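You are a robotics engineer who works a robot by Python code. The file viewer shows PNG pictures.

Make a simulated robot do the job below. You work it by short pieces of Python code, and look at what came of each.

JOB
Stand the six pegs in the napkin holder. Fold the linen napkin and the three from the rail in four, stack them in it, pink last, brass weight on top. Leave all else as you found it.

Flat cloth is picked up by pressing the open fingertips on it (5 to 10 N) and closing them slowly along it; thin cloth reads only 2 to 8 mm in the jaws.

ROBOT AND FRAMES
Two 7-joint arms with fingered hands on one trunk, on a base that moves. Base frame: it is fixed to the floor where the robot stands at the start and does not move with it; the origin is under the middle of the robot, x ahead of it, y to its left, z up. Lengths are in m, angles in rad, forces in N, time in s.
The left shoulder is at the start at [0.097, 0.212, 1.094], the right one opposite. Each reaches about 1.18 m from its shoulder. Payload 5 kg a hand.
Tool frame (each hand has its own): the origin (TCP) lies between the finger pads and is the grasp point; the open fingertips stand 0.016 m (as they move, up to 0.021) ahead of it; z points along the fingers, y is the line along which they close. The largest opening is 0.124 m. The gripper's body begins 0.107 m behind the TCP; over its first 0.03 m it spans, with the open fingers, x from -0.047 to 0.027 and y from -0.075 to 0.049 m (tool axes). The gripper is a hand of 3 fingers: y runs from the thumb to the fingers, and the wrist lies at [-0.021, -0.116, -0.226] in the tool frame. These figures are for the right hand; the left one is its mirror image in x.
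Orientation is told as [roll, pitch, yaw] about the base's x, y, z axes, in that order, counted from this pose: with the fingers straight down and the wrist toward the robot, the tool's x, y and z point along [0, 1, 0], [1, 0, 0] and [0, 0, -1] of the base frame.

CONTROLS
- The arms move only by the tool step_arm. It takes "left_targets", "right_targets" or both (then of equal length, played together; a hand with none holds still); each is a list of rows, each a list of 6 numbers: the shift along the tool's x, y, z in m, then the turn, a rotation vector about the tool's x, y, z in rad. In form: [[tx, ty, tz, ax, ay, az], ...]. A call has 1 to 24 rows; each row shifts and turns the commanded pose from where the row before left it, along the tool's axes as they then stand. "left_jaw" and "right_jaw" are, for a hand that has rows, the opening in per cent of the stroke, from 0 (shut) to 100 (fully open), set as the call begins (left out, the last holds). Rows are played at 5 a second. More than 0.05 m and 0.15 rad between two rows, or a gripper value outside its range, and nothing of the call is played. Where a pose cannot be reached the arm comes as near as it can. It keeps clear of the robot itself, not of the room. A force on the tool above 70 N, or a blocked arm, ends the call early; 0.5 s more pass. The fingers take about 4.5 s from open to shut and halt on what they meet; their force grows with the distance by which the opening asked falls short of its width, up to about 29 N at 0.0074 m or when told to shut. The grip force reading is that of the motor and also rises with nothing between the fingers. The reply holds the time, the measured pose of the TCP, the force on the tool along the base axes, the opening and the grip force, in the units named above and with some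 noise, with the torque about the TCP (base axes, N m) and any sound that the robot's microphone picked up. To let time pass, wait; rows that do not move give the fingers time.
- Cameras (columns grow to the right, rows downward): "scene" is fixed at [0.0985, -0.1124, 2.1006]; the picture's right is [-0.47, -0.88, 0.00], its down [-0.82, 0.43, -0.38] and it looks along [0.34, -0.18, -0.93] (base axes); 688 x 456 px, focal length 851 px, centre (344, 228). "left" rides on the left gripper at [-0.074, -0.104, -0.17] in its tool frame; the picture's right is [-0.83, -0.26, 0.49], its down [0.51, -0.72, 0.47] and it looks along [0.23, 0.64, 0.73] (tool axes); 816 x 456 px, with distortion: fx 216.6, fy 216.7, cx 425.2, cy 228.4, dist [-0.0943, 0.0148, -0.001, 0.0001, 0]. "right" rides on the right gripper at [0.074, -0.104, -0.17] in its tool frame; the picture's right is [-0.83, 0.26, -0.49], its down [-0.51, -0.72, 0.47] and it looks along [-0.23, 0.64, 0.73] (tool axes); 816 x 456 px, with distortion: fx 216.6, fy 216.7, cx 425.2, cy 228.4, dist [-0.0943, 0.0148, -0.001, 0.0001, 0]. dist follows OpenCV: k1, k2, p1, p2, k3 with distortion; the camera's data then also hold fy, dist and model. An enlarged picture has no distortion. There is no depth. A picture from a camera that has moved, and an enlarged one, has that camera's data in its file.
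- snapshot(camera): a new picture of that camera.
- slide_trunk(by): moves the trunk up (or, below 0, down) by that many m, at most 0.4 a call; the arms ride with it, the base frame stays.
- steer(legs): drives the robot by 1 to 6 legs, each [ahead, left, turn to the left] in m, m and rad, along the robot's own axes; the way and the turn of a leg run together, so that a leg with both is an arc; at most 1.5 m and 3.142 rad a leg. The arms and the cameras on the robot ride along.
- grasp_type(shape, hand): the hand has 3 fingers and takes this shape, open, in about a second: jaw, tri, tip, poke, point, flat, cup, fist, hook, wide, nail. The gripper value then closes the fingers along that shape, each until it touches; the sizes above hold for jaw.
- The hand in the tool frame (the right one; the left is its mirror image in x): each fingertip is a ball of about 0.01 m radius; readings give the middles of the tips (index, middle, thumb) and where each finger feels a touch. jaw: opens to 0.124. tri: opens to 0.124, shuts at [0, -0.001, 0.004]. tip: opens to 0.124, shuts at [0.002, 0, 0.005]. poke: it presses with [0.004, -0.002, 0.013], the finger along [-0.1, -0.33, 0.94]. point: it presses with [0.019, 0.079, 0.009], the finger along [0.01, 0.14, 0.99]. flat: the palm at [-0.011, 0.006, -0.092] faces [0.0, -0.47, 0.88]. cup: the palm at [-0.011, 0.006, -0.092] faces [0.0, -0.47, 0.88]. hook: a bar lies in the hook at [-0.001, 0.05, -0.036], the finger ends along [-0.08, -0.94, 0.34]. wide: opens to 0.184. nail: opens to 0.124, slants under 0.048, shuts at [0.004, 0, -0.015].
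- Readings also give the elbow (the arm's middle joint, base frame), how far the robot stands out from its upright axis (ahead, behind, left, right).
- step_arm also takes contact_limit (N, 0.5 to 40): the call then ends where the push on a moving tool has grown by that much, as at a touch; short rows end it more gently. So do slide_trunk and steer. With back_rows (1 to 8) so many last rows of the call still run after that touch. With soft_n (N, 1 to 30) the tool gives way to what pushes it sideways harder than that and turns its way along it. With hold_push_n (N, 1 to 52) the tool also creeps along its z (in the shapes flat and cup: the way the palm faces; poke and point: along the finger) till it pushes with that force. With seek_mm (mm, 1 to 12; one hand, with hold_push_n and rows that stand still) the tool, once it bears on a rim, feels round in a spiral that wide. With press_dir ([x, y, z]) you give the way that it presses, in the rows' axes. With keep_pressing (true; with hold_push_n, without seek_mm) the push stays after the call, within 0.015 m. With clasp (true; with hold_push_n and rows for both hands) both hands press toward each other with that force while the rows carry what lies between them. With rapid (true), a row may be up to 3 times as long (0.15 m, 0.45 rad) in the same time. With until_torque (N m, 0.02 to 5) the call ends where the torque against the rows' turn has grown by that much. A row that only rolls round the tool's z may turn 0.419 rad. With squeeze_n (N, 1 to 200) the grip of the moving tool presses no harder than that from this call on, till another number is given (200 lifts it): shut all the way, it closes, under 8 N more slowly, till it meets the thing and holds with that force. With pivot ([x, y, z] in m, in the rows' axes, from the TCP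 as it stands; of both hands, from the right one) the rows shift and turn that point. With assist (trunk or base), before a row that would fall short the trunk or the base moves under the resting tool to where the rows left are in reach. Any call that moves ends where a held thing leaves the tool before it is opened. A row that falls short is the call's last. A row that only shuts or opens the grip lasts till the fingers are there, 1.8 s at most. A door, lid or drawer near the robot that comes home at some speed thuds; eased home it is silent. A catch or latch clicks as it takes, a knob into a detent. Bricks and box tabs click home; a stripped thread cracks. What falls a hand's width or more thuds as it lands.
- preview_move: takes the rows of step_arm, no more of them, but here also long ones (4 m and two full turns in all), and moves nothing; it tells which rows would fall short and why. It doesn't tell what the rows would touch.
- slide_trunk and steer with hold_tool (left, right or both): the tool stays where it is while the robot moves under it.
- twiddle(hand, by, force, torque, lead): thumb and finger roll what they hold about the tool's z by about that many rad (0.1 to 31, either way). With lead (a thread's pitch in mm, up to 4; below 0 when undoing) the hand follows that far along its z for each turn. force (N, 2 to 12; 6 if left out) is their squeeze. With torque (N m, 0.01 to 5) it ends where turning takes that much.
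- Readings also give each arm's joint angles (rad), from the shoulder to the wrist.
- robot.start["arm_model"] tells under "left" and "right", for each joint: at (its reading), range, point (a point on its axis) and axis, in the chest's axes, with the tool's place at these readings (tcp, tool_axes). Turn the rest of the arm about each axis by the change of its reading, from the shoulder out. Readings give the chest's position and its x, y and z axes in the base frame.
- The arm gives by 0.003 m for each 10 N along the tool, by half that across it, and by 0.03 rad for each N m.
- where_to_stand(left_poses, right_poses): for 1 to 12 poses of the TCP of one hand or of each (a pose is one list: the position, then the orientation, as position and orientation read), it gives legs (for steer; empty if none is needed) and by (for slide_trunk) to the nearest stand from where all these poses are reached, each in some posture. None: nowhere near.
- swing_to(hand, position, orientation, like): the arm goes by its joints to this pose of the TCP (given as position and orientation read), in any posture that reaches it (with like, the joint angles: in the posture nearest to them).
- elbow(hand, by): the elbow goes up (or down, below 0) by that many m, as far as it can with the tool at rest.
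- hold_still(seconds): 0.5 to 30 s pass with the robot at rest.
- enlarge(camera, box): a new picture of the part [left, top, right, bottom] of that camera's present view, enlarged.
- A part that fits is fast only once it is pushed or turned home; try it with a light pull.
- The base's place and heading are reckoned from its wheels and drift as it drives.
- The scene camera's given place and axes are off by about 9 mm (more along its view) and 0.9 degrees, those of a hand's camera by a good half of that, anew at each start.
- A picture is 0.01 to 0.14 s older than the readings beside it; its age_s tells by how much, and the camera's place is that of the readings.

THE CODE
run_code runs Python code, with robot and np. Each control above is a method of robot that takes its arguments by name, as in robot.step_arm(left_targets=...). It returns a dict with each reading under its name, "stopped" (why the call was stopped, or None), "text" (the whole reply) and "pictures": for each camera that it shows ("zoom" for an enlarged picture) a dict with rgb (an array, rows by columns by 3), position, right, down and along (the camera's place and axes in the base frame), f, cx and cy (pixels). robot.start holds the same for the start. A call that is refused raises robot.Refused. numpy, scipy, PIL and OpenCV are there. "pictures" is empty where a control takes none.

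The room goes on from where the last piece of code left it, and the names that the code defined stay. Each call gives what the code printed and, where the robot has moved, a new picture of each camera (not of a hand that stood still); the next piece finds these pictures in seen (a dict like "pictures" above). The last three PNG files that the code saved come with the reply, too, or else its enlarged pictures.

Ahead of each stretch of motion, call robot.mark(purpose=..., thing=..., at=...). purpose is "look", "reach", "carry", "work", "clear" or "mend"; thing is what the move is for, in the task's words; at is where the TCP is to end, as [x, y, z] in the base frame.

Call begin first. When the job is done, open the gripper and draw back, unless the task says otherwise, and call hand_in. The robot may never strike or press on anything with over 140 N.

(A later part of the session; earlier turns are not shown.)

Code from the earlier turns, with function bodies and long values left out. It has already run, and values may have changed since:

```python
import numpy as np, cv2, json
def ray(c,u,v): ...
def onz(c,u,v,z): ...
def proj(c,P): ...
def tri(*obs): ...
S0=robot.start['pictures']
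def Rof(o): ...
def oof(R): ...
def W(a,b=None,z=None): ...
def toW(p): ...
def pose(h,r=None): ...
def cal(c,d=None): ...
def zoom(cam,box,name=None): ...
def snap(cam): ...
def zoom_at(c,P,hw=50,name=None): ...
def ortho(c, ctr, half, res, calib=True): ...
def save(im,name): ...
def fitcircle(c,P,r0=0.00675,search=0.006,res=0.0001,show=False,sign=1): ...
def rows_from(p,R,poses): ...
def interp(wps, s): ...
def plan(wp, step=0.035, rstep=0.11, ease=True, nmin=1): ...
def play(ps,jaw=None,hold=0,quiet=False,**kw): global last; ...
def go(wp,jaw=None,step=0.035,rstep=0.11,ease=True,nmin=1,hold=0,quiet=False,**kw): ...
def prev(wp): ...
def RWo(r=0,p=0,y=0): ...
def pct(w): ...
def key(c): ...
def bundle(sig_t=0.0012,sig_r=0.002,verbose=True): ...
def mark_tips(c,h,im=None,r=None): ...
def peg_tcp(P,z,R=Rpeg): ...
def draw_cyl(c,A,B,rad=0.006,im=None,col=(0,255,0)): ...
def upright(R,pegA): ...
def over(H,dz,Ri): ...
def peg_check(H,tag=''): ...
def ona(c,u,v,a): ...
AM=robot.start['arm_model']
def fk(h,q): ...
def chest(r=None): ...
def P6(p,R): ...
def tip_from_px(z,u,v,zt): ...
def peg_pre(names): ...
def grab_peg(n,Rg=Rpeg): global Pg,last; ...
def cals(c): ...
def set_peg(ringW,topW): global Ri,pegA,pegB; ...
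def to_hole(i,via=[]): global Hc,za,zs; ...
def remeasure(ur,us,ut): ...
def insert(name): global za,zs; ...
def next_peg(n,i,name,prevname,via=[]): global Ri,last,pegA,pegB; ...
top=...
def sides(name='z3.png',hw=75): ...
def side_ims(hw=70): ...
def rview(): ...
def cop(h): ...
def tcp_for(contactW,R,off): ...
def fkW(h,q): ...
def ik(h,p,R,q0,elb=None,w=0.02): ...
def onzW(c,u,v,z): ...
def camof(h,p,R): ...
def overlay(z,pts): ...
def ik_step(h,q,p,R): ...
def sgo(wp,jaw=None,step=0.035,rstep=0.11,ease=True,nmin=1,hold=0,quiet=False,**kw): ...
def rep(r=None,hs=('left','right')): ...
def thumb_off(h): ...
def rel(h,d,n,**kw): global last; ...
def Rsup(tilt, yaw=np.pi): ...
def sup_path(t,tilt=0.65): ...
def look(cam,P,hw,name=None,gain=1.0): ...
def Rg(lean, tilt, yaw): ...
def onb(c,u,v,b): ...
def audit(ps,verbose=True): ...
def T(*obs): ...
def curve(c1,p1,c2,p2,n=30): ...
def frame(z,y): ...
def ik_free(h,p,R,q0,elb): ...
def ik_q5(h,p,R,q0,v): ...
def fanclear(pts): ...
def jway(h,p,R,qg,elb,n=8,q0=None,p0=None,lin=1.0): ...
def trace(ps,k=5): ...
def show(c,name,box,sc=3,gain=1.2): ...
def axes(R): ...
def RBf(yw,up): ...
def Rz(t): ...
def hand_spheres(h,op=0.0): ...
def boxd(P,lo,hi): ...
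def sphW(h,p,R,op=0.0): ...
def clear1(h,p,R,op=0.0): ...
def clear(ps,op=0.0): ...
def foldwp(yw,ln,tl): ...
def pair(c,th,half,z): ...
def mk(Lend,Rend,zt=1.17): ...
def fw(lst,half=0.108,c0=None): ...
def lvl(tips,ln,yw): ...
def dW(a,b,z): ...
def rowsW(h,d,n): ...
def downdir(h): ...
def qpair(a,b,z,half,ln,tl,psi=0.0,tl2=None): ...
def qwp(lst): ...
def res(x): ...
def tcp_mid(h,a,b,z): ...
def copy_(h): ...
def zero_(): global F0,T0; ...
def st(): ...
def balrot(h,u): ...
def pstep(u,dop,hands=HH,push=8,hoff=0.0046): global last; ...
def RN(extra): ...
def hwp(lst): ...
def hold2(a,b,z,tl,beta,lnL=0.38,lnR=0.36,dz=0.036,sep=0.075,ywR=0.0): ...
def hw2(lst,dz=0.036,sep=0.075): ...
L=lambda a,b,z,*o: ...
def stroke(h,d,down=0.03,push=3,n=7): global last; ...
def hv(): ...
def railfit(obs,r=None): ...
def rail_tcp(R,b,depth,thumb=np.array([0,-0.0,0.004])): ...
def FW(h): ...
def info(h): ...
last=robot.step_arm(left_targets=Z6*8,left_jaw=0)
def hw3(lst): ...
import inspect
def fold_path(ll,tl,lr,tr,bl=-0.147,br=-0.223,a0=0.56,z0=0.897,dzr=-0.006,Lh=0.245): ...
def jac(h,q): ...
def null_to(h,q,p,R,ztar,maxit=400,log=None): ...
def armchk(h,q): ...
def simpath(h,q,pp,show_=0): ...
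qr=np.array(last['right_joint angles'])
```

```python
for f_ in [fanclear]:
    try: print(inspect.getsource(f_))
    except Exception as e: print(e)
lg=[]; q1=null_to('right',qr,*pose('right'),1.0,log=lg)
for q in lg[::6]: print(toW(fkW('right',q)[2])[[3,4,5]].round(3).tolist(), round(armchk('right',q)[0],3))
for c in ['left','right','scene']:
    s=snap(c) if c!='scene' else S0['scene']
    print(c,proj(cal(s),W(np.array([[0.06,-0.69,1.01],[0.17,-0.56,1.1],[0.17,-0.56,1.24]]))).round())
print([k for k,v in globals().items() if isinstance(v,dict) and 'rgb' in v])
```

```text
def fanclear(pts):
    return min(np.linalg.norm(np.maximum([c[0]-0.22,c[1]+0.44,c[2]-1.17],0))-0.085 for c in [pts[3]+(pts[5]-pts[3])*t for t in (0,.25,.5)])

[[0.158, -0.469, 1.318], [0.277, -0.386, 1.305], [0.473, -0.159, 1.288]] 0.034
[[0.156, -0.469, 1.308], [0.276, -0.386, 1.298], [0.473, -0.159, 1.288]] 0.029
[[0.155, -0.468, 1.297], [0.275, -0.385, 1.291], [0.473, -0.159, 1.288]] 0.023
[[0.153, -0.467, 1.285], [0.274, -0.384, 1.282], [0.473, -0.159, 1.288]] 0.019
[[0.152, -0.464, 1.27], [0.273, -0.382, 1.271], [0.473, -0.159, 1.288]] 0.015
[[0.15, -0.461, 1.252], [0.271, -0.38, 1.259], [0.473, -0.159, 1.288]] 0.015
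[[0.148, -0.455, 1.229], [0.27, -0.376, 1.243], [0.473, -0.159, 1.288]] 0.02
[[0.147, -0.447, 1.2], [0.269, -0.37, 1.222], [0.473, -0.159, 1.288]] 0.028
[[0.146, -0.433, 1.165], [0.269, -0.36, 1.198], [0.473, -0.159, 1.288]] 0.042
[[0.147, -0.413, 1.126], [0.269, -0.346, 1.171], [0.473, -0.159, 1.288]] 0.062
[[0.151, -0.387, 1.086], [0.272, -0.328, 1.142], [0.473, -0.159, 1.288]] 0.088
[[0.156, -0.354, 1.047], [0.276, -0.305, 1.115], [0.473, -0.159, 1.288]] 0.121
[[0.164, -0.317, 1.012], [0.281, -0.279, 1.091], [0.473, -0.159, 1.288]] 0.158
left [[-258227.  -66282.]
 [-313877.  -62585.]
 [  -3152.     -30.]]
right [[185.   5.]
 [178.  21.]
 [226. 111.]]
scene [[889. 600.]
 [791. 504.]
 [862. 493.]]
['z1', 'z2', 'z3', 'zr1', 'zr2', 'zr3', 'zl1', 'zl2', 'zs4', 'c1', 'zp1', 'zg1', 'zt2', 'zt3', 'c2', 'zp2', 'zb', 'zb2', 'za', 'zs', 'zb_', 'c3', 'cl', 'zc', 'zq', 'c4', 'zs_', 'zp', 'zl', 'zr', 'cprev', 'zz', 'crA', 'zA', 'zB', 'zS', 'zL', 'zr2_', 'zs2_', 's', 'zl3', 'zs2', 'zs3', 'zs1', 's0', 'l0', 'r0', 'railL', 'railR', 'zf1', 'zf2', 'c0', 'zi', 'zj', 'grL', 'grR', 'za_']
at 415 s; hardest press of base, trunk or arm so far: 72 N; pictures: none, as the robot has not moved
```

```python
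robot.mark(purpose='carry',thing='green napkin',at=W(0.585,-0.222,0.932).tolist())
sgo(hw3([((0.625,0.108,1.186),(-0.3,0.15,0),(0.625,0.033,1.178),(0.8,0.25,0))]),nmin=3); st()
last=robot.elbow(hand='right',by=-0.30); print(last['text'][:400]); st()
print(toW(np.array(last['right_elbow'])),np.round(last['right_joint angles'],2))
zl=look('left',W(0.61,0.06,1.03),85,'z1.png',1.3)
zr=look('right',W(0.61,0.06,1.03),100,'z2.png',1.3)
zs=look('scene',W(0.62,0.06,1.08),90,'z3.png',1.4)
```

```text
audit left fan 0.701 cab 0.044 limit 0.33 elbow end [0.47 0.61 1.22] q [ 1.45  0.48 -1.18  2.19  0.64 -1.62  1.53]
audit right fan 0.034 cab 0.099 limit 0.25 elbow end [ 0.17 -0.46  1.31] q [ 1.35  1.37 -1.27  2.27  0.9  -0.42  1.43]
l W [0.625 0.109 1.185] rpy [-0.297 -0.155  0.   ] F [-0.2 -2.6 -0.5] Tb -0.07 open 0.0 g 29.1 elb [0.47 0.61 1.23] t 416.1
r W [0.625 0.03  1.178] rpy [ 0.798 -0.253 -0.002] F [-0.2  2.6  0. ] Tb -0.05 open 0.0 g 29.3 elb [ 0.17 -0.47  1.31] t 416.1
   r [0.625 0.03  1.178] [-0.8  2.3  0.2] [0.339 0.047] open 0.0000 g 29.3 |   l [0.625 0.109 1.185] [-0.3 -2.8 -0.4] [-0.15  -0.145] open 0.0000 g 29.1 |None
clock: 419.8
left_position: [0.6178, -0.1452, 1.1855]
left_orientation: [-0.302, -0.155, -0.401]
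left_contact_force: [-1.6, -2.7, -0.6]
left_ft_torque: [-0.05, -0.06, 0.02]
left_opening: 0.0
left_gripper_force: 29.2
left_shape: jaw
left_fingertips: [[-0.0099, 0.0089, 0.0065], [0.0155, 0.0009, 0.0031], [-0.0014, -0.0078, 0.0047]]
left_joint angles: [1.454, 0.483, -1.185, 2.19, 0.642, -1.611, 1.538]
   r [0.624 0.03  1.177] [-0.8  3.2  0.6] [ 0.087 -0.119] open 0.0000 g 28.9 |   l [0.625 0.109 1.185] [-0.5 -3.4 -0.5] [-0.131 -0.182] open 0.0000 g 29.2 |None
[ 0.17  -0.327  1.023] [ 0.46  0.74 -0.02  2.27  1.07 -1.08  0.8 ]
at 420 s; hardest press of base, trunk or arm so far: 72 N; pictures: scene, right, left, z1.png, z2.png, z3.png
```

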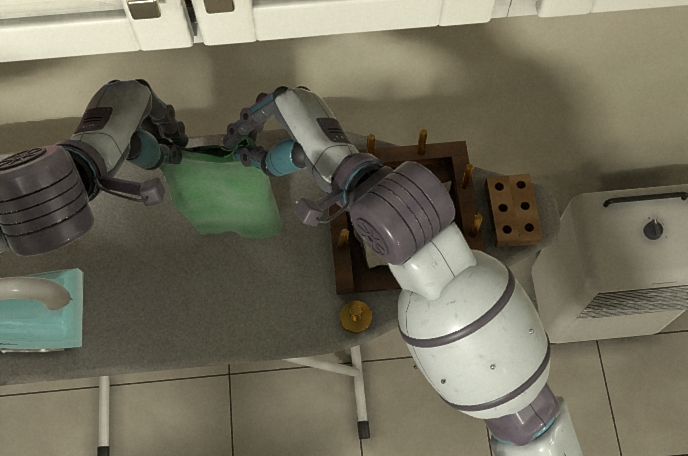

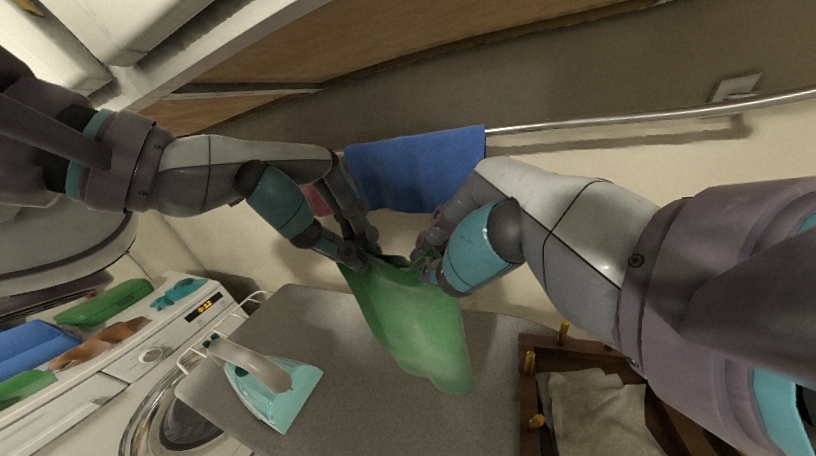

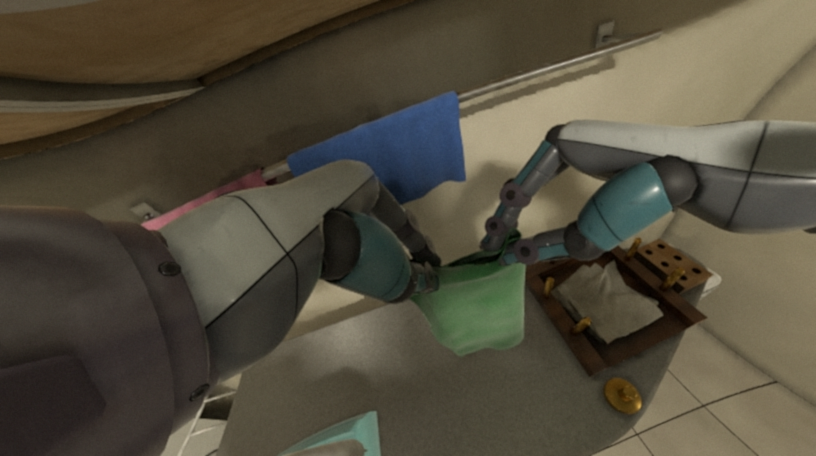

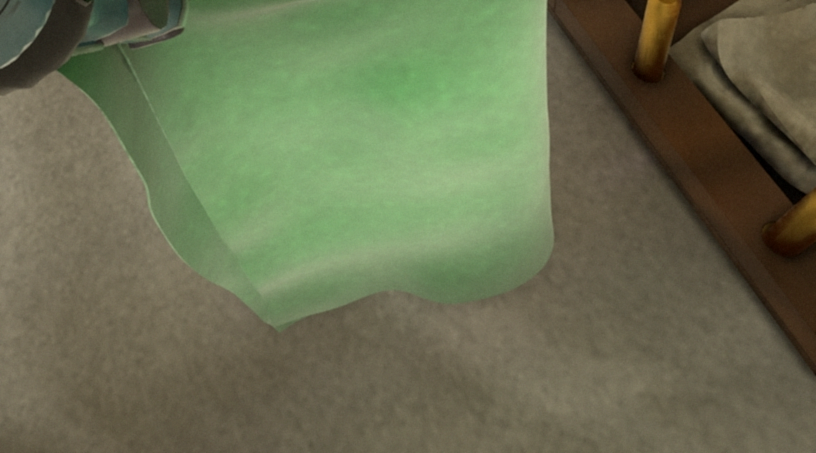

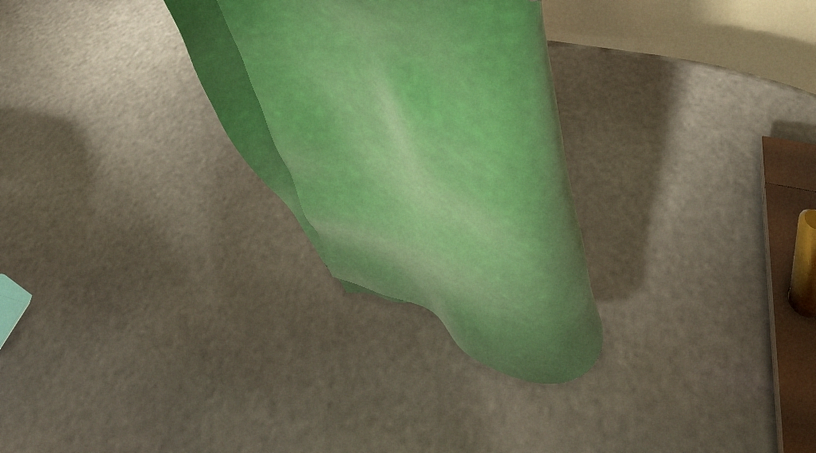

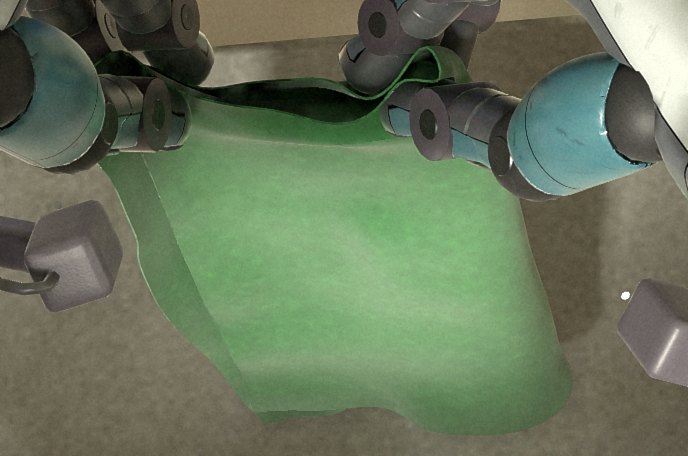

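```python
print('corner back',T((zl,279,331),(zr,344,293),(zs,264,423)))
pl=[(330,309),(392,291),(460,302),(510,290),(543,268),(553,240)]
ps_=[(258,411),(320,410),(380,407),(420,426),(480,435),(530,426),(562,405),(572,378),(560,335),(535,260),(520,200)]
print(curve(zl,pl,zs,ps_).round(3))
def fold_path(ll,tl,lr,tr,bl=-0.146,br=-0.224,a0=0.56,z0=0.897,dzr=-0.008,Lh=0.245,af=0.58,zf=0.035):
    P=[]
    def add(a,z,f,db=0,t0l=0.15,t0r=0.25,lr0=0.8):
        P.append(((a,bl+db,z),(ll,t0l+(tl-t0l)*f,0),(a,br+db,z+dzr*(1-f)),(lr0+(lr-lr0)*f,t0r+(tr-t0r)*f,0)))
    add(0.57,1.195,0,0.17)
    add(0.557,1.195,0,0.05)
    add(a0+0.008,z0+Lh+0.03,0)
    add(a0+0.04,z0+Lh-0.02,0)
    add(a0+0.14,z0+0.117,0)
    add(a0+0.10,z0+0.108,0.3)
    add(a0+0.06,z0+0.078,0.7)
    add(af,z0+zf,1)
    return P
for lr,tr in [(0.8,0.7),(0.7,0.7),(0.7,0.85),(0.6,0.85)]:
    P=fold_path(-0.3,0.75,lr,tr); ps=plan(hw3(P)); print(lr,tr); audit(ps); clear(ps)
    clear({h:p[-1:] for h,p in ps.items()},0.035)
```

```text
corner back (array([0.614, 0.113, 0.929]), [0.0018, 0.0011, 0.0026])
[[ 0.621  0.091  0.918  0.   ]
 [ 0.636  0.06   0.859  0.   ]
 [ 0.605  0.041  0.927  0.   ]
 [ 0.603  0.021  0.927  0.   ]
 [ 0.605  0.005  0.93   0.   ]
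 [ 0.614 -0.004  0.927  0.   ]]
0.8 0.7
audit left fan 0.420 cab 0.050 limit 0.21 elbow end [0.45 0.36 1.1 ] q [ 1.25 -0.05 -1.88  1.68 -0.42 -1.6   1.98]
audit right fan 0.092 cab 0.102 limit 0.21 elbow end [ 0.   -0.21  0.93] q [ 0.03  0.41  0.52  1.71  1.89 -1.03 -0.78]
clear left peg 0.014@20 wall 0.027@20 wt 0.025@20 iron 0.251@0 board 0.035@20 rail 0.140@13 cab 0.034@1 back 0.199@14 n 21
clear right peg 0.004@20 wall 0.015@20 wt 0.114@20 iron 0.316@0 board 0.036@20 rail 0.170@13 cab 0.082@1 back 0.199@14 n 21
hands apart 0.037@15
clear left peg 0.017@0 wall 0.023@0 wt 0.023@0 iron 0.312@0 board 0.023@0 rail 0.348@0 cab 0.333@0 back 0.323@0 n 1
clear right peg 0.005@0 wall 0.012@0 wt 0.105@0 iron 0.491@0 board 0.025@0 rail 0.346@0 cab 0.352@0 back 0.318@0 n 1
hands apart 0.037@0
0.7 0.7
audit left fan 0.420 cab 0.050 limit 0.21 elbow end [0.45 0.36 1.1 ] q [ 1.25 -0.05 -1.88  1.68 -0.42 -1.6   1.98]
audit right fan 0.092 cab 0.102 limit 0.21 elbow end [-0.02 -0.21  0.93] q [-0.01  0.41  0.51  1.78  1.81 -0.94 -0.77]
clear left peg 0.014@20 wall 0.027@20 wt 0.025@20 iron 0.251@0 board 0.035@20 rail 0.140@13 cab 0.034@1 back 0.199@14 n 21
clear right peg 0.008@20 wall 0.019@20 wt 0.114@20 iron 0.316@0 board 0.036@20 rail 0.170@13 cab 0.082@1 back 0.199@14 n 21
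hands apart 0.037@20
clear left peg 0.017@0 wall 0.023@0 wt 0.023@0 iron 0.312@0 board 0.023@0 rail 0.348@0 cab 0.333@0 back 0.323@0 n 1
clear right peg 0.011@0 wall 0.016@0 wt 0.105@0 iron 0.490@0 board 0.025@0 rail 0.346@0 cab 0.345@0 back 0.319@0 n 1
hands apart 0.037@0
0.7 0.85
audit left fan 0.420 cab 0.050 limit 0.21 elbow end [0.45 0.36 1.1 ] q [ 1.25 -0.05 -1.88  1.68 -0.42 -1.6   1.98]
audit right fan 0.092 cab 0.102 limit 0.21 elbow end [-0.01 -0.18  0.91] q [ 0.02  0.33  0.56  1.73  1.91 -1.   -0.98]
clear left peg 0.014@20 wall 0.027@20 wt 0.025@20 iron 0.251@0 board 0.035@20 rail 0.139@13 cab 0.034@1 back 0.200@14 n 21
clear right peg 0.010@20 wall 0.012@20 wt 0.113@20 iron 0.316@0 board 0.029@20 rail 0.170@13 cab 0.082@1 back 0.200@14 n 21
hands apart 0.037@18
clear left peg 0.017@0 wall 0.023@0 wt 0.023@0 iron 0.312@0 board 0.023@0 rail 0.348@0 cab 0.333@0 back 0.323@0 n 1
clear right peg 0.013@0 wall 0.009@0 wt 0.106@0 iron 0.490@0 board 0.022@0 rail 0.352@0 cab 0.358@0 back 0.321@0 n 1
hands apart 0.037@0
0.6 0.85
audit left fan 0.420 cab 0.050 limit 0.21 elbow end [0.45 0.36 1.1 ] q [ 1.25 -0.05 -1.88  1.68 -0.42 -1.6   1.98]
audit right fan 0.092 cab 0.102 limit 0.21 elbow end [-0.02 -0.17  0.91] q [-0.01  0.32  0.55  1.8   1.85 -0.9  -0.97]
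clear left peg 0.014@20 wall 0.027@20 wt 0.025@20 iron 0.252@0 board 0.035@20 rail 0.138@13 cab 0.034@1 back 0.204@14 n 21
clear right peg 0.015@20 wall 0.017@20 wt 0.112@20 iron 0.316@0 board 0.033@20 rail 0.170@13 cab 0.082@1 back 0.204@14 n 21
hands apart 0.037@20
clear left peg 0.017@0 wall 0.023@0 wt 0.023@0 iron 0.312@0 board 0.023@0 rail 0.348@0 cab 0.333@0 back 0.323@0 n 1
clear right peg 0.017@0 wall 0.014@0 wt 0.106@0 iron 0.490@0 board 0.022@0 rail 0.352@0 cab 0.354@0 back 0.321@0 n 1
hands apart 0.037@0
at 420 s; hardest press of base, trunk or arm so far: 72 N; pictures: none, as the robot has not moved
```

```python
def fp(a,z,f,db=0,bl=-0.146,br=-0.224,ll=-0.3,tl=0.78,lr=0.68,tr=0.8,t0l=0.15,t0r=0.25,lr0=0.8,dzr=-0.008,ll0=None):
    ll0=ll if ll0 is None else ll0
    return ((a,bl+db,z-dzr*(1-f)/2),(ll0+(ll-ll0)*f,t0l+(tl-t0l)*f,0),(a,br+db,z+dzr*(1-f)/2),(lr0+(lr-lr0)*f,t0r+(tr-t0r)*f,0))
P=[fp(0.57,1.192,0,0.18),fp(0.555,1.192,0,0.08),fp(0.555,1.185,0,0.025),fp(0.56,1.168,0,0.012),fp(0.575,1.147,0,0.012),fp(0.61,1.120,0,0.01),fp(0.70,1.024,0.1,0.005)]
wp=hw3(P); clear(plan(wp,0.02))
robot.mark(purpose='work',thing='green napkin',at=W(0.70,-0.219,1.02).tolist())
sgo(wp,step=0.02); st()
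zl=look('left',W(0.63,-0.19,0.92),110,'z1.png',1.5)
zr=look('right',W(0.63,-0.19,0.92),130,'z2.png',1.5)
```

```text
clear left peg 0.051@24 wall 0.106@24 wt 0.208@23 iron 0.247@0 board 0.134@24 rail 0.135@24 cab 0.033@2 back 0.197@24 n 25
clear right peg 0.037@24 wall 0.095@24 wt 0.229@23 iron 0.311@0 board 0.123@24 rail 0.164@24 cab 0.082@3 back 0.196@24 n 25
hands apart 0.037@24
audit left fan 0.469 cab 0.048 limit 0.20 elbow end [0.49 0.39 1.18] q [ 1.41  0.   -1.48  1.57  0.33 -1.36  1.66]
audit right fan 0.099 cab 0.101 limit 0.20 elbow end [ 0.12 -0.32  1.01] q [ 0.33  0.72  0.22  1.66  1.56 -1.01 -0.07]
l W [ 0.7   -0.141  1.027] rpy [-0.298 -0.206  0.003] F [-0.2 -3.  -0.2] Tb -0.06 open 0.0 g 29.0 elb [0.5  0.39 1.22] t 426.0
r W [ 0.702 -0.218  1.02 ] rpy [ 0.785 -0.304  0.   ] F [-0.3  2.9 -0.5] Tb -0.06 open 0.0 g 28.3 elb [ 0.13 -0.32  1.01] t 426.0
   r [ 0.702 -0.218  1.02 ] [-0.8  2.6 -0.3] [-0.267 -0.172] open 0.0000 g 28.3 |   l [ 0.7   -0.141  1.027] [-0.3 -3.3 -0.1] [-0.488 -0.947] open 0.0000 g 29.0 |None
at 426 s; hardest press of base, trunk or arm so far: 72 N; pictures: scene, right, left, z1.png, z2.png
```

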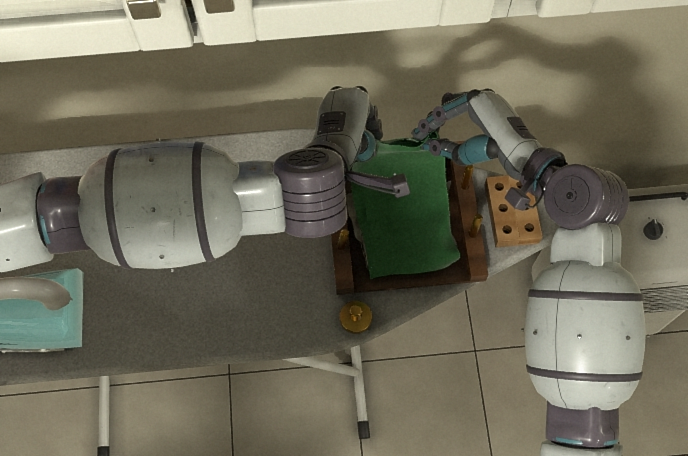

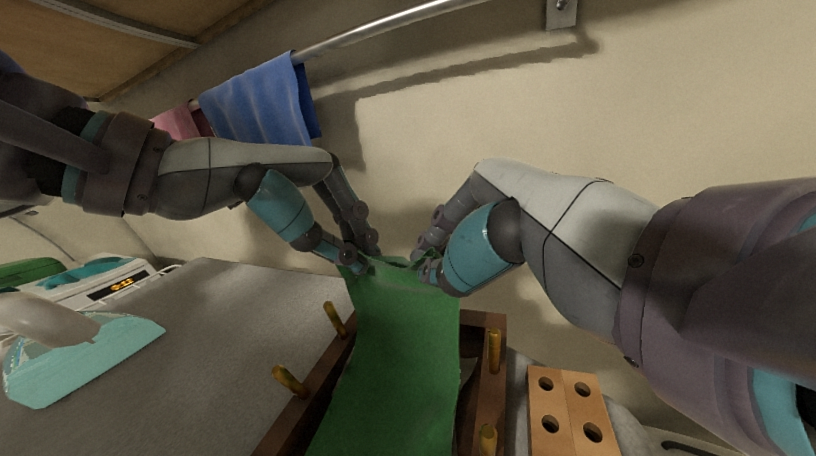

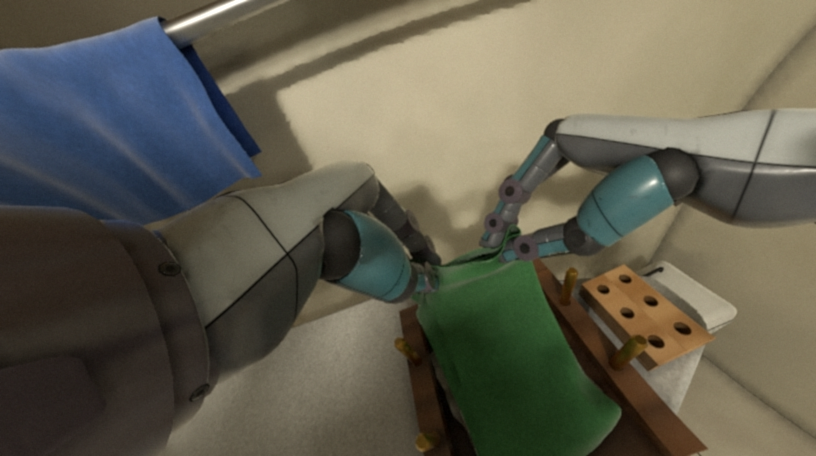

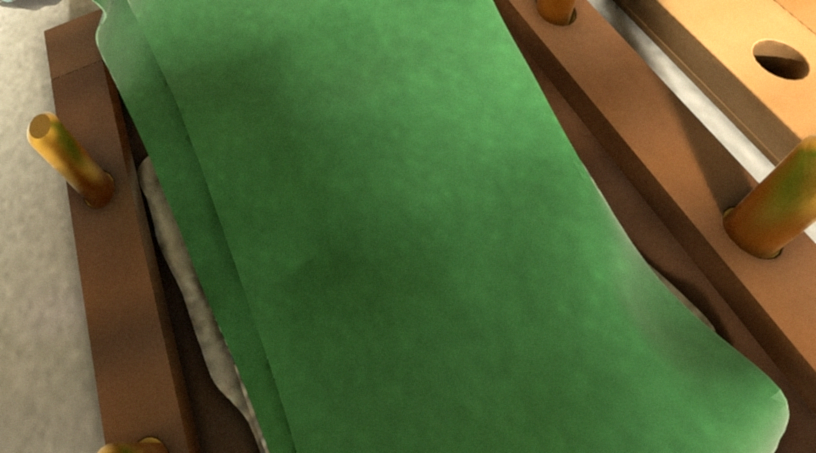

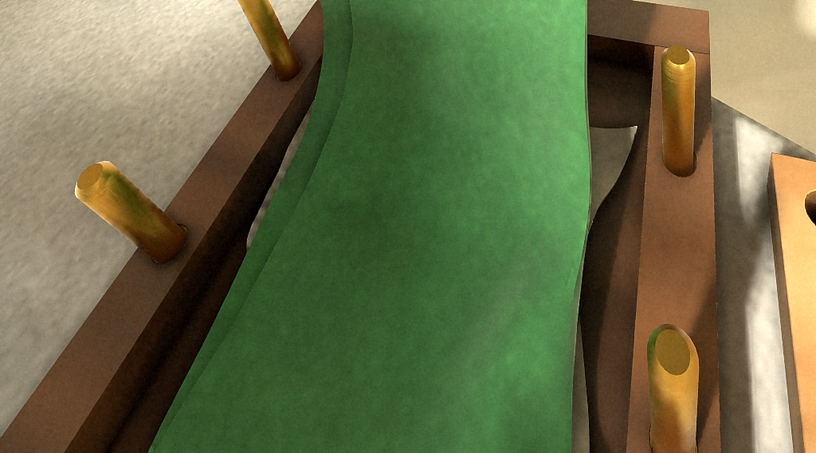

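```python
top('scene',(0.625,-0.19),(0.13,0.13),z=0.90,res=0.00035,name='z1.png',gain=1.7);top('right',(0.625,-0.19),(0.13,0.13),z=0.90,res=0.00035,name='z2.png',gain=1.7)
```

```text
at 426 s; hardest press of base, trunk or arm so far: 72 N; pictures: z1.png, z2.png
```

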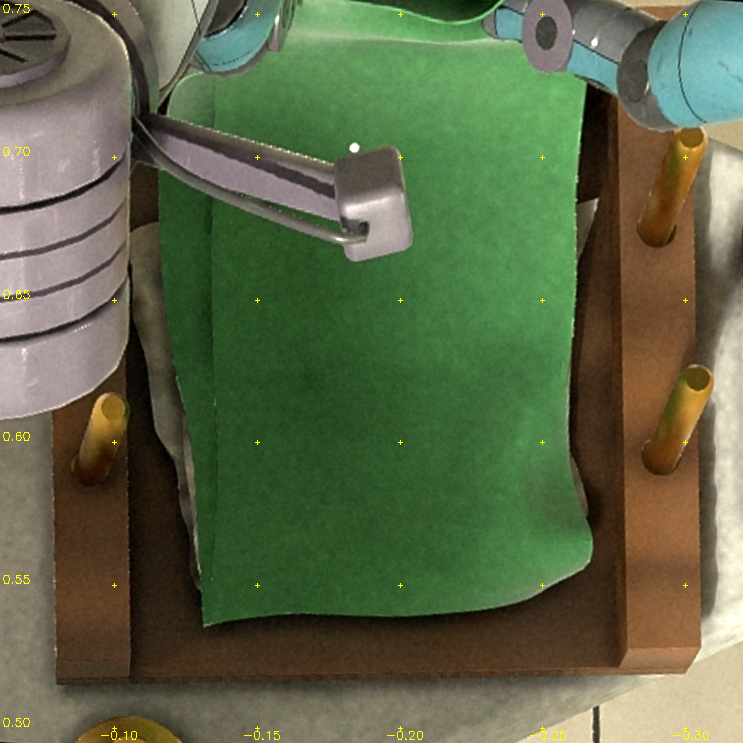

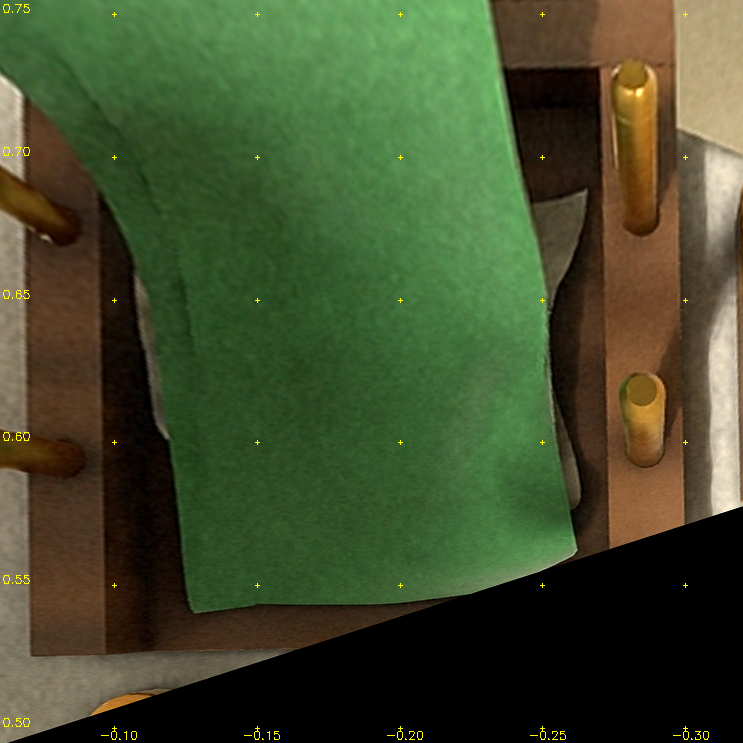

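```python
kw=dict(lr=0.63,tr=0.82,bl=-0.149,br=-0.227)
P=[fp(0.692,1.006,0.15,0.005,**kw),fp(0.657,0.992,0.4,0.003,**kw),fp(0.617,0.968,0.72,0,**kw),fp(0.574,0.930,1,0,**kw)]
wp=hw3(P); ps=plan(wp,0.014,0.06); clear(ps)
robot.mark(purpose='work',thing='green napkin',at=W(0.574,-0.227,0.93).tolist())
sgo(wp,step=0.014,rstep=0.06); st()
hv()
```

```text
clear left peg 0.017@12 wall 0.027@12 wt 0.020@12 iron 0.315@10 board 0.033@12 rail 0.141@0 cab 0.152@0 back 0.200@0 n 13
clear right peg 0.012@12 wall 0.014@12 wt 0.112@12 iron 0.493@12 board 0.032@12 rail 0.169@0 cab 0.232@0 back 0.198@0 n 13
hands apart 0.036@0
audit left fan 0.414 cab 0.120 limit 0.31 elbow end [0.46 0.34 1.13] q [ 1.32 -0.09 -1.98  1.67 -0.37 -1.65  2.07]
audit right fan 0.149 cab 0.227 limit 0.72 elbow end [-0.02 -0.17  0.91] q [-0.01  0.32  0.57  1.79  1.84 -0.95 -0.93]
l W [ 0.575 -0.149  0.93 ] rpy [-0.305 -0.784 -0.002] F [ 0.1 -5.   0. ] Tb -0.05 open 0.0 g 28.5 elb [0.42 0.37 1.06] t 429.2
r W [ 0.574 -0.226  0.93 ] rpy [ 0.634 -0.818  0.   ] F [ 0.4  5.4 -0.1] Tb 0.04 open 0.0 g 28.8 elb [-0.02 -0.17  0.91] t 429.2
   r [ 0.574 -0.226  0.93 ] [-0.1  5.1  0.1] [-0.308 -0.501] open 0.0000 g 28.8 |   l [ 0.575 -0.149  0.93 ] [-0.  -5.2  0.1] [0.272 0.942] open 0.0000 g 28.5 |None
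at 429 s; hardest press of base, trunk or arm so far: 72 N; pictures: scene, right, left, z1.png, z2.png, z3.png
```

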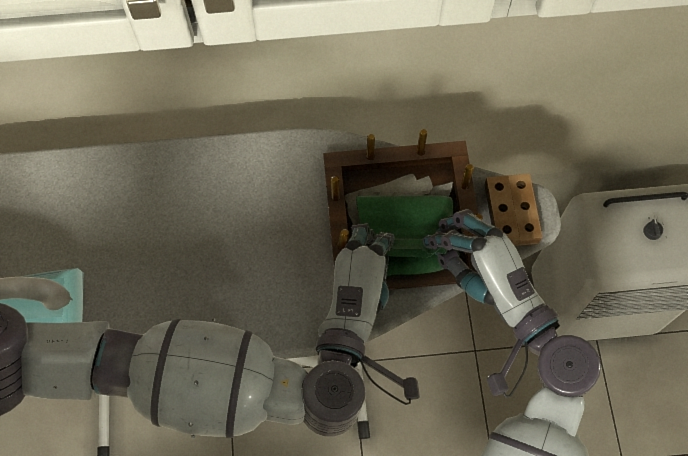

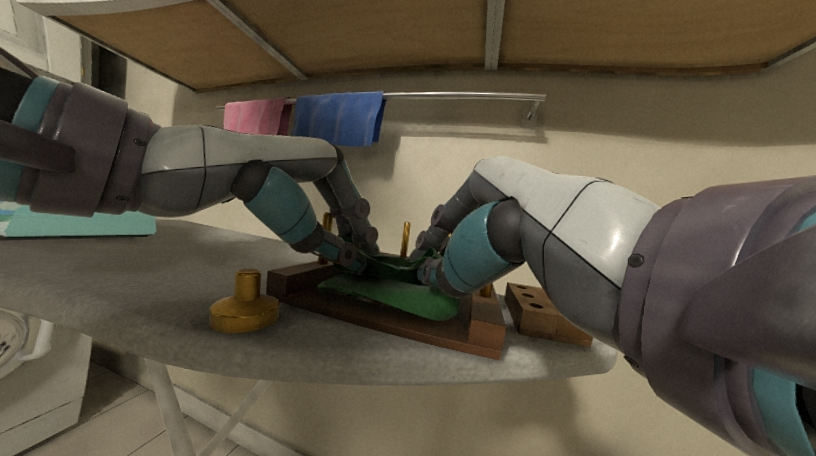

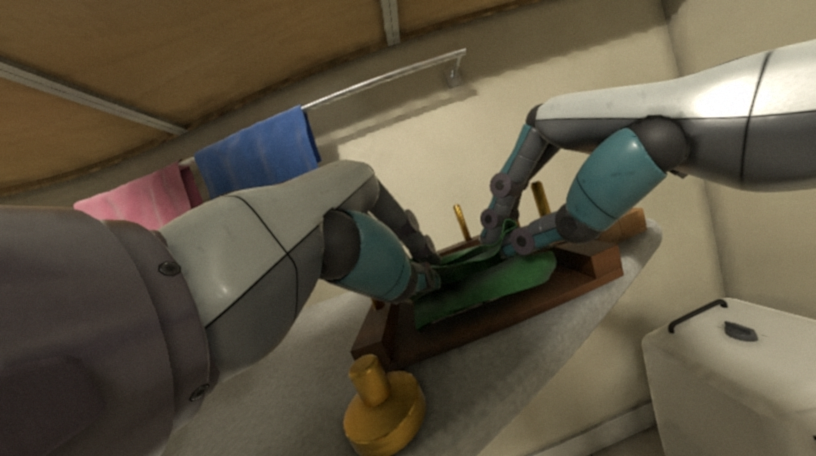

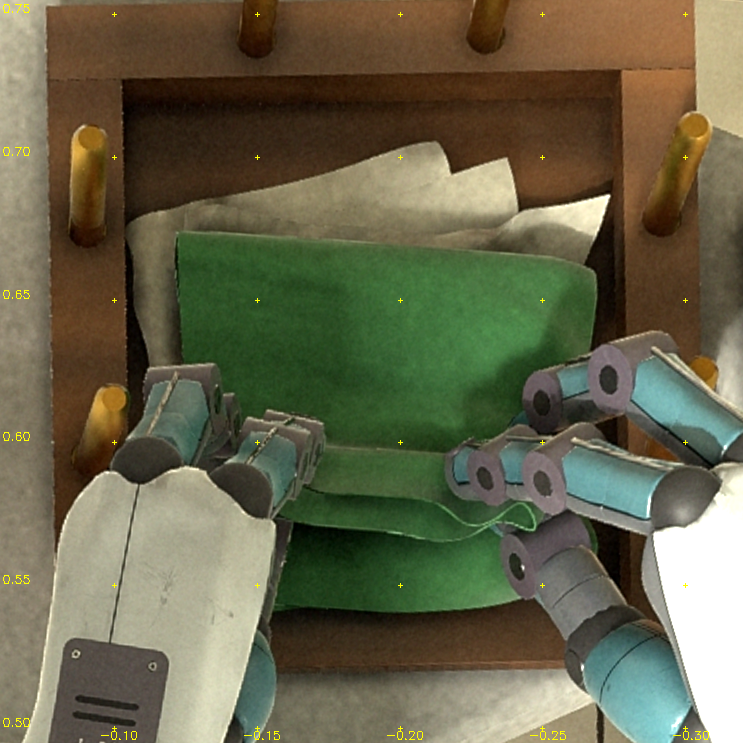

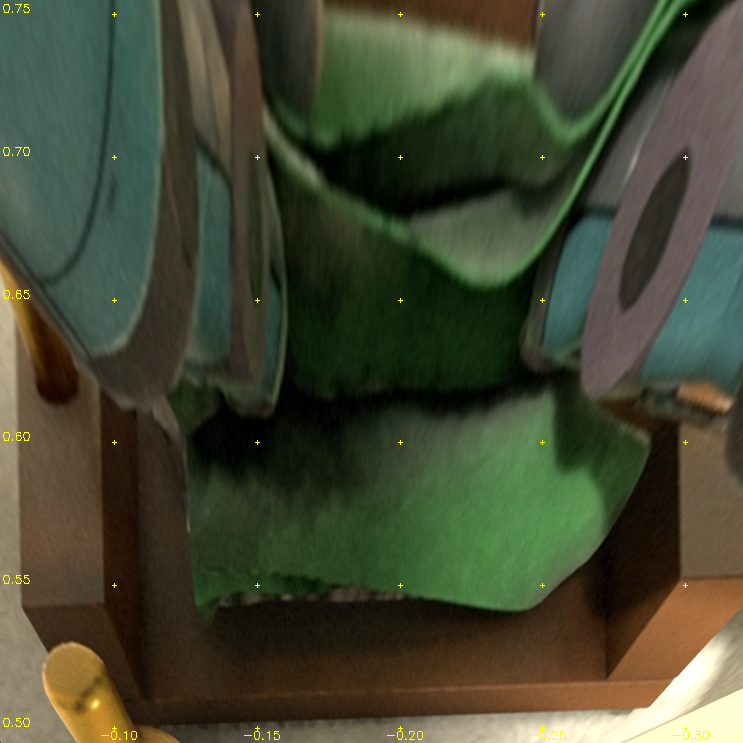

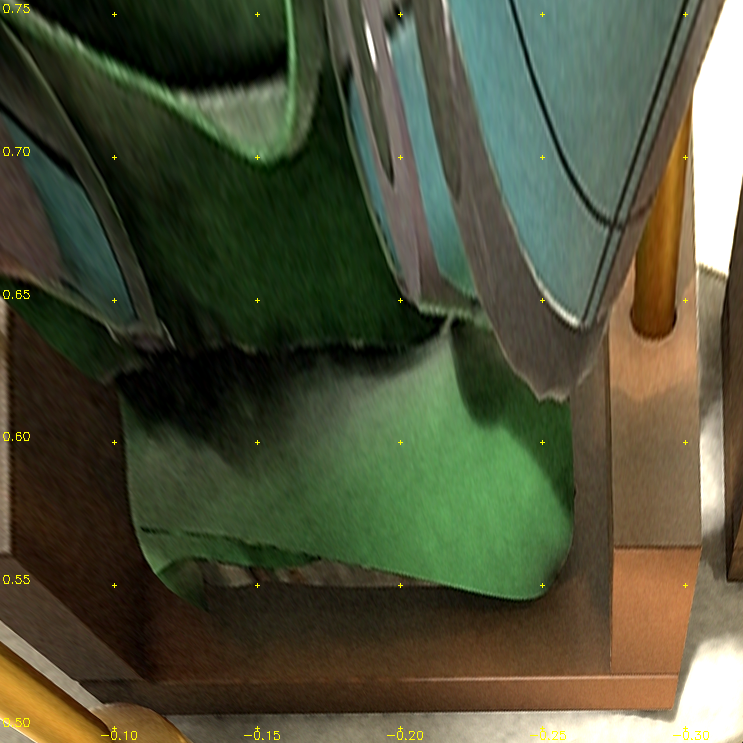

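```python
def fq(a,z,dl=0,dr=0,tl=0.78,tr=0.82,ll=-0.3,lr=0.63): return ((a,-0.149+dl,z),(ll,tl,0),(a,-0.227+dr,z),(lr,tr,0))
robot.mark(purpose='clear',thing='green napkin',at=W(0.51,-0.227,0.99).tolist())
wp=hw3([fq(0.571,0.938,-0.002,0.002)]); clear(plan(wp),0.04)
sgo(wp,jaw={'left':pct(0.04),'right':pct(0.04)},nmin=8); st()
wp=hw3([fq(0.548,0.943,-0.002,0.0),fq(0.522,0.958,0.002,-0.002),fq(0.51,0.99,0.01,-0.005,0.7,0.7)]); clear(plan(wp,0.012),0.04)
sgo(wp,step=0.012); st()
hv()
```

```text
clear left peg 0.024@0 wall 0.030@0 wt 0.024@0 iron 0.320@0 board 0.027@0 rail 0.350@0 cab 0.334@0 back 0.330@0 n 1
clear right peg 0.021@0 wall 0.019@0 wt 0.103@0 iron 0.491@0 board 0.027@0 rail 0.352@0 cab 0.349@0 back 0.328@0 n 1
hands apart 0.033@0
audit left fan 0.411 cab 0.296 limit 0.37 elbow end [0.42 0.37 1.06] q [ 1.13 -0.04 -1.78  1.68 -0.56 -1.56  1.86]
audit right fan 0.186 cab 0.364 limit 0.70 elbow end [-0.02 -0.17  0.91] q [-0.02  0.32  0.57  1.81  1.83 -0.95 -0.91]
l W [ 0.572 -0.149  0.937] rpy [-0.29  -0.782 -0.004] F [-0.2  0.  -0.2] Tb -0.06 open 0.042 g 0.0 elb [0.41 0.37 1.04] t 433.0
r W [ 0.571 -0.227  0.939] rpy [ 0.63  -0.817  0.   ] F [-0.   0.3  0. ] Tb -0.01 open 0.0412 g 0.1 elb [-0.02 -0.18  0.91] t 433.0
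   r [ 0.571 -0.227  0.939] [-0.5 -0.   0.2] [0.126 0.086] open 0.0412 g 0.1 |   l [ 0.572 -0.149  0.937] [-0.3 -0.2 -0.1] [-0.461 -0.653] open 0.0420 g 0.0 |None
clear left peg 0.023@0 wall 0.030@0 wt 0.021@1 iron 0.322@0 board 0.027@0 rail 0.354@0 cab 0.302@8 back 0.335@0 n 9
clear right peg 0.022@0 wall 0.020@0 wt 0.097@2 iron 0.493@0 board 0.028@0 rail 0.354@0 cab 0.311@8 back 0.334@0 n 9
hands apart 0.035@1
audit left fan 0.395 cab 0.315 limit 0.32 elbow end [0.4  0.37 1.04] q [ 1.07 -0.02 -1.69  1.89 -0.53 -1.68  1.69]
audit right fan 0.159 cab 0.321 limit 0.51 elbow end [-0.09 -0.21  0.95] q [-0.17  0.4   0.65  2.01  1.77 -0.93 -0.64]
l W [ 0.509 -0.139  0.991] rpy [-0.302 -0.698  0.001] F [-0.2 -0.1 -0.4] Tb -0.10 open 0.042 g 0.0 elb [0.4  0.37 1.04] t 435.1
r W [ 0.509 -0.232  0.989] rpy [ 0.626 -0.703 -0.002] F [-0.2  0.4  0. ] Tb -0.01 open 0.0412 g 0.1 elb [-0.09 -0.21  0.95] t 435.1
   r [ 0.509 -0.232  0.989] [-0.7  0.   0.2] [0.12  0.127] open 0.0412 g 0.1 |   l [ 0.509 -0.139  0.991] [-0.3 -0.3 -0.3] [-0.282 -0.171] open 0.0420 g 0.0 |None
at 435 s; hardest press of base, trunk or arm so far: 72 N; pictures: scene, right, left, z1.png, z2.png, z3.png
```

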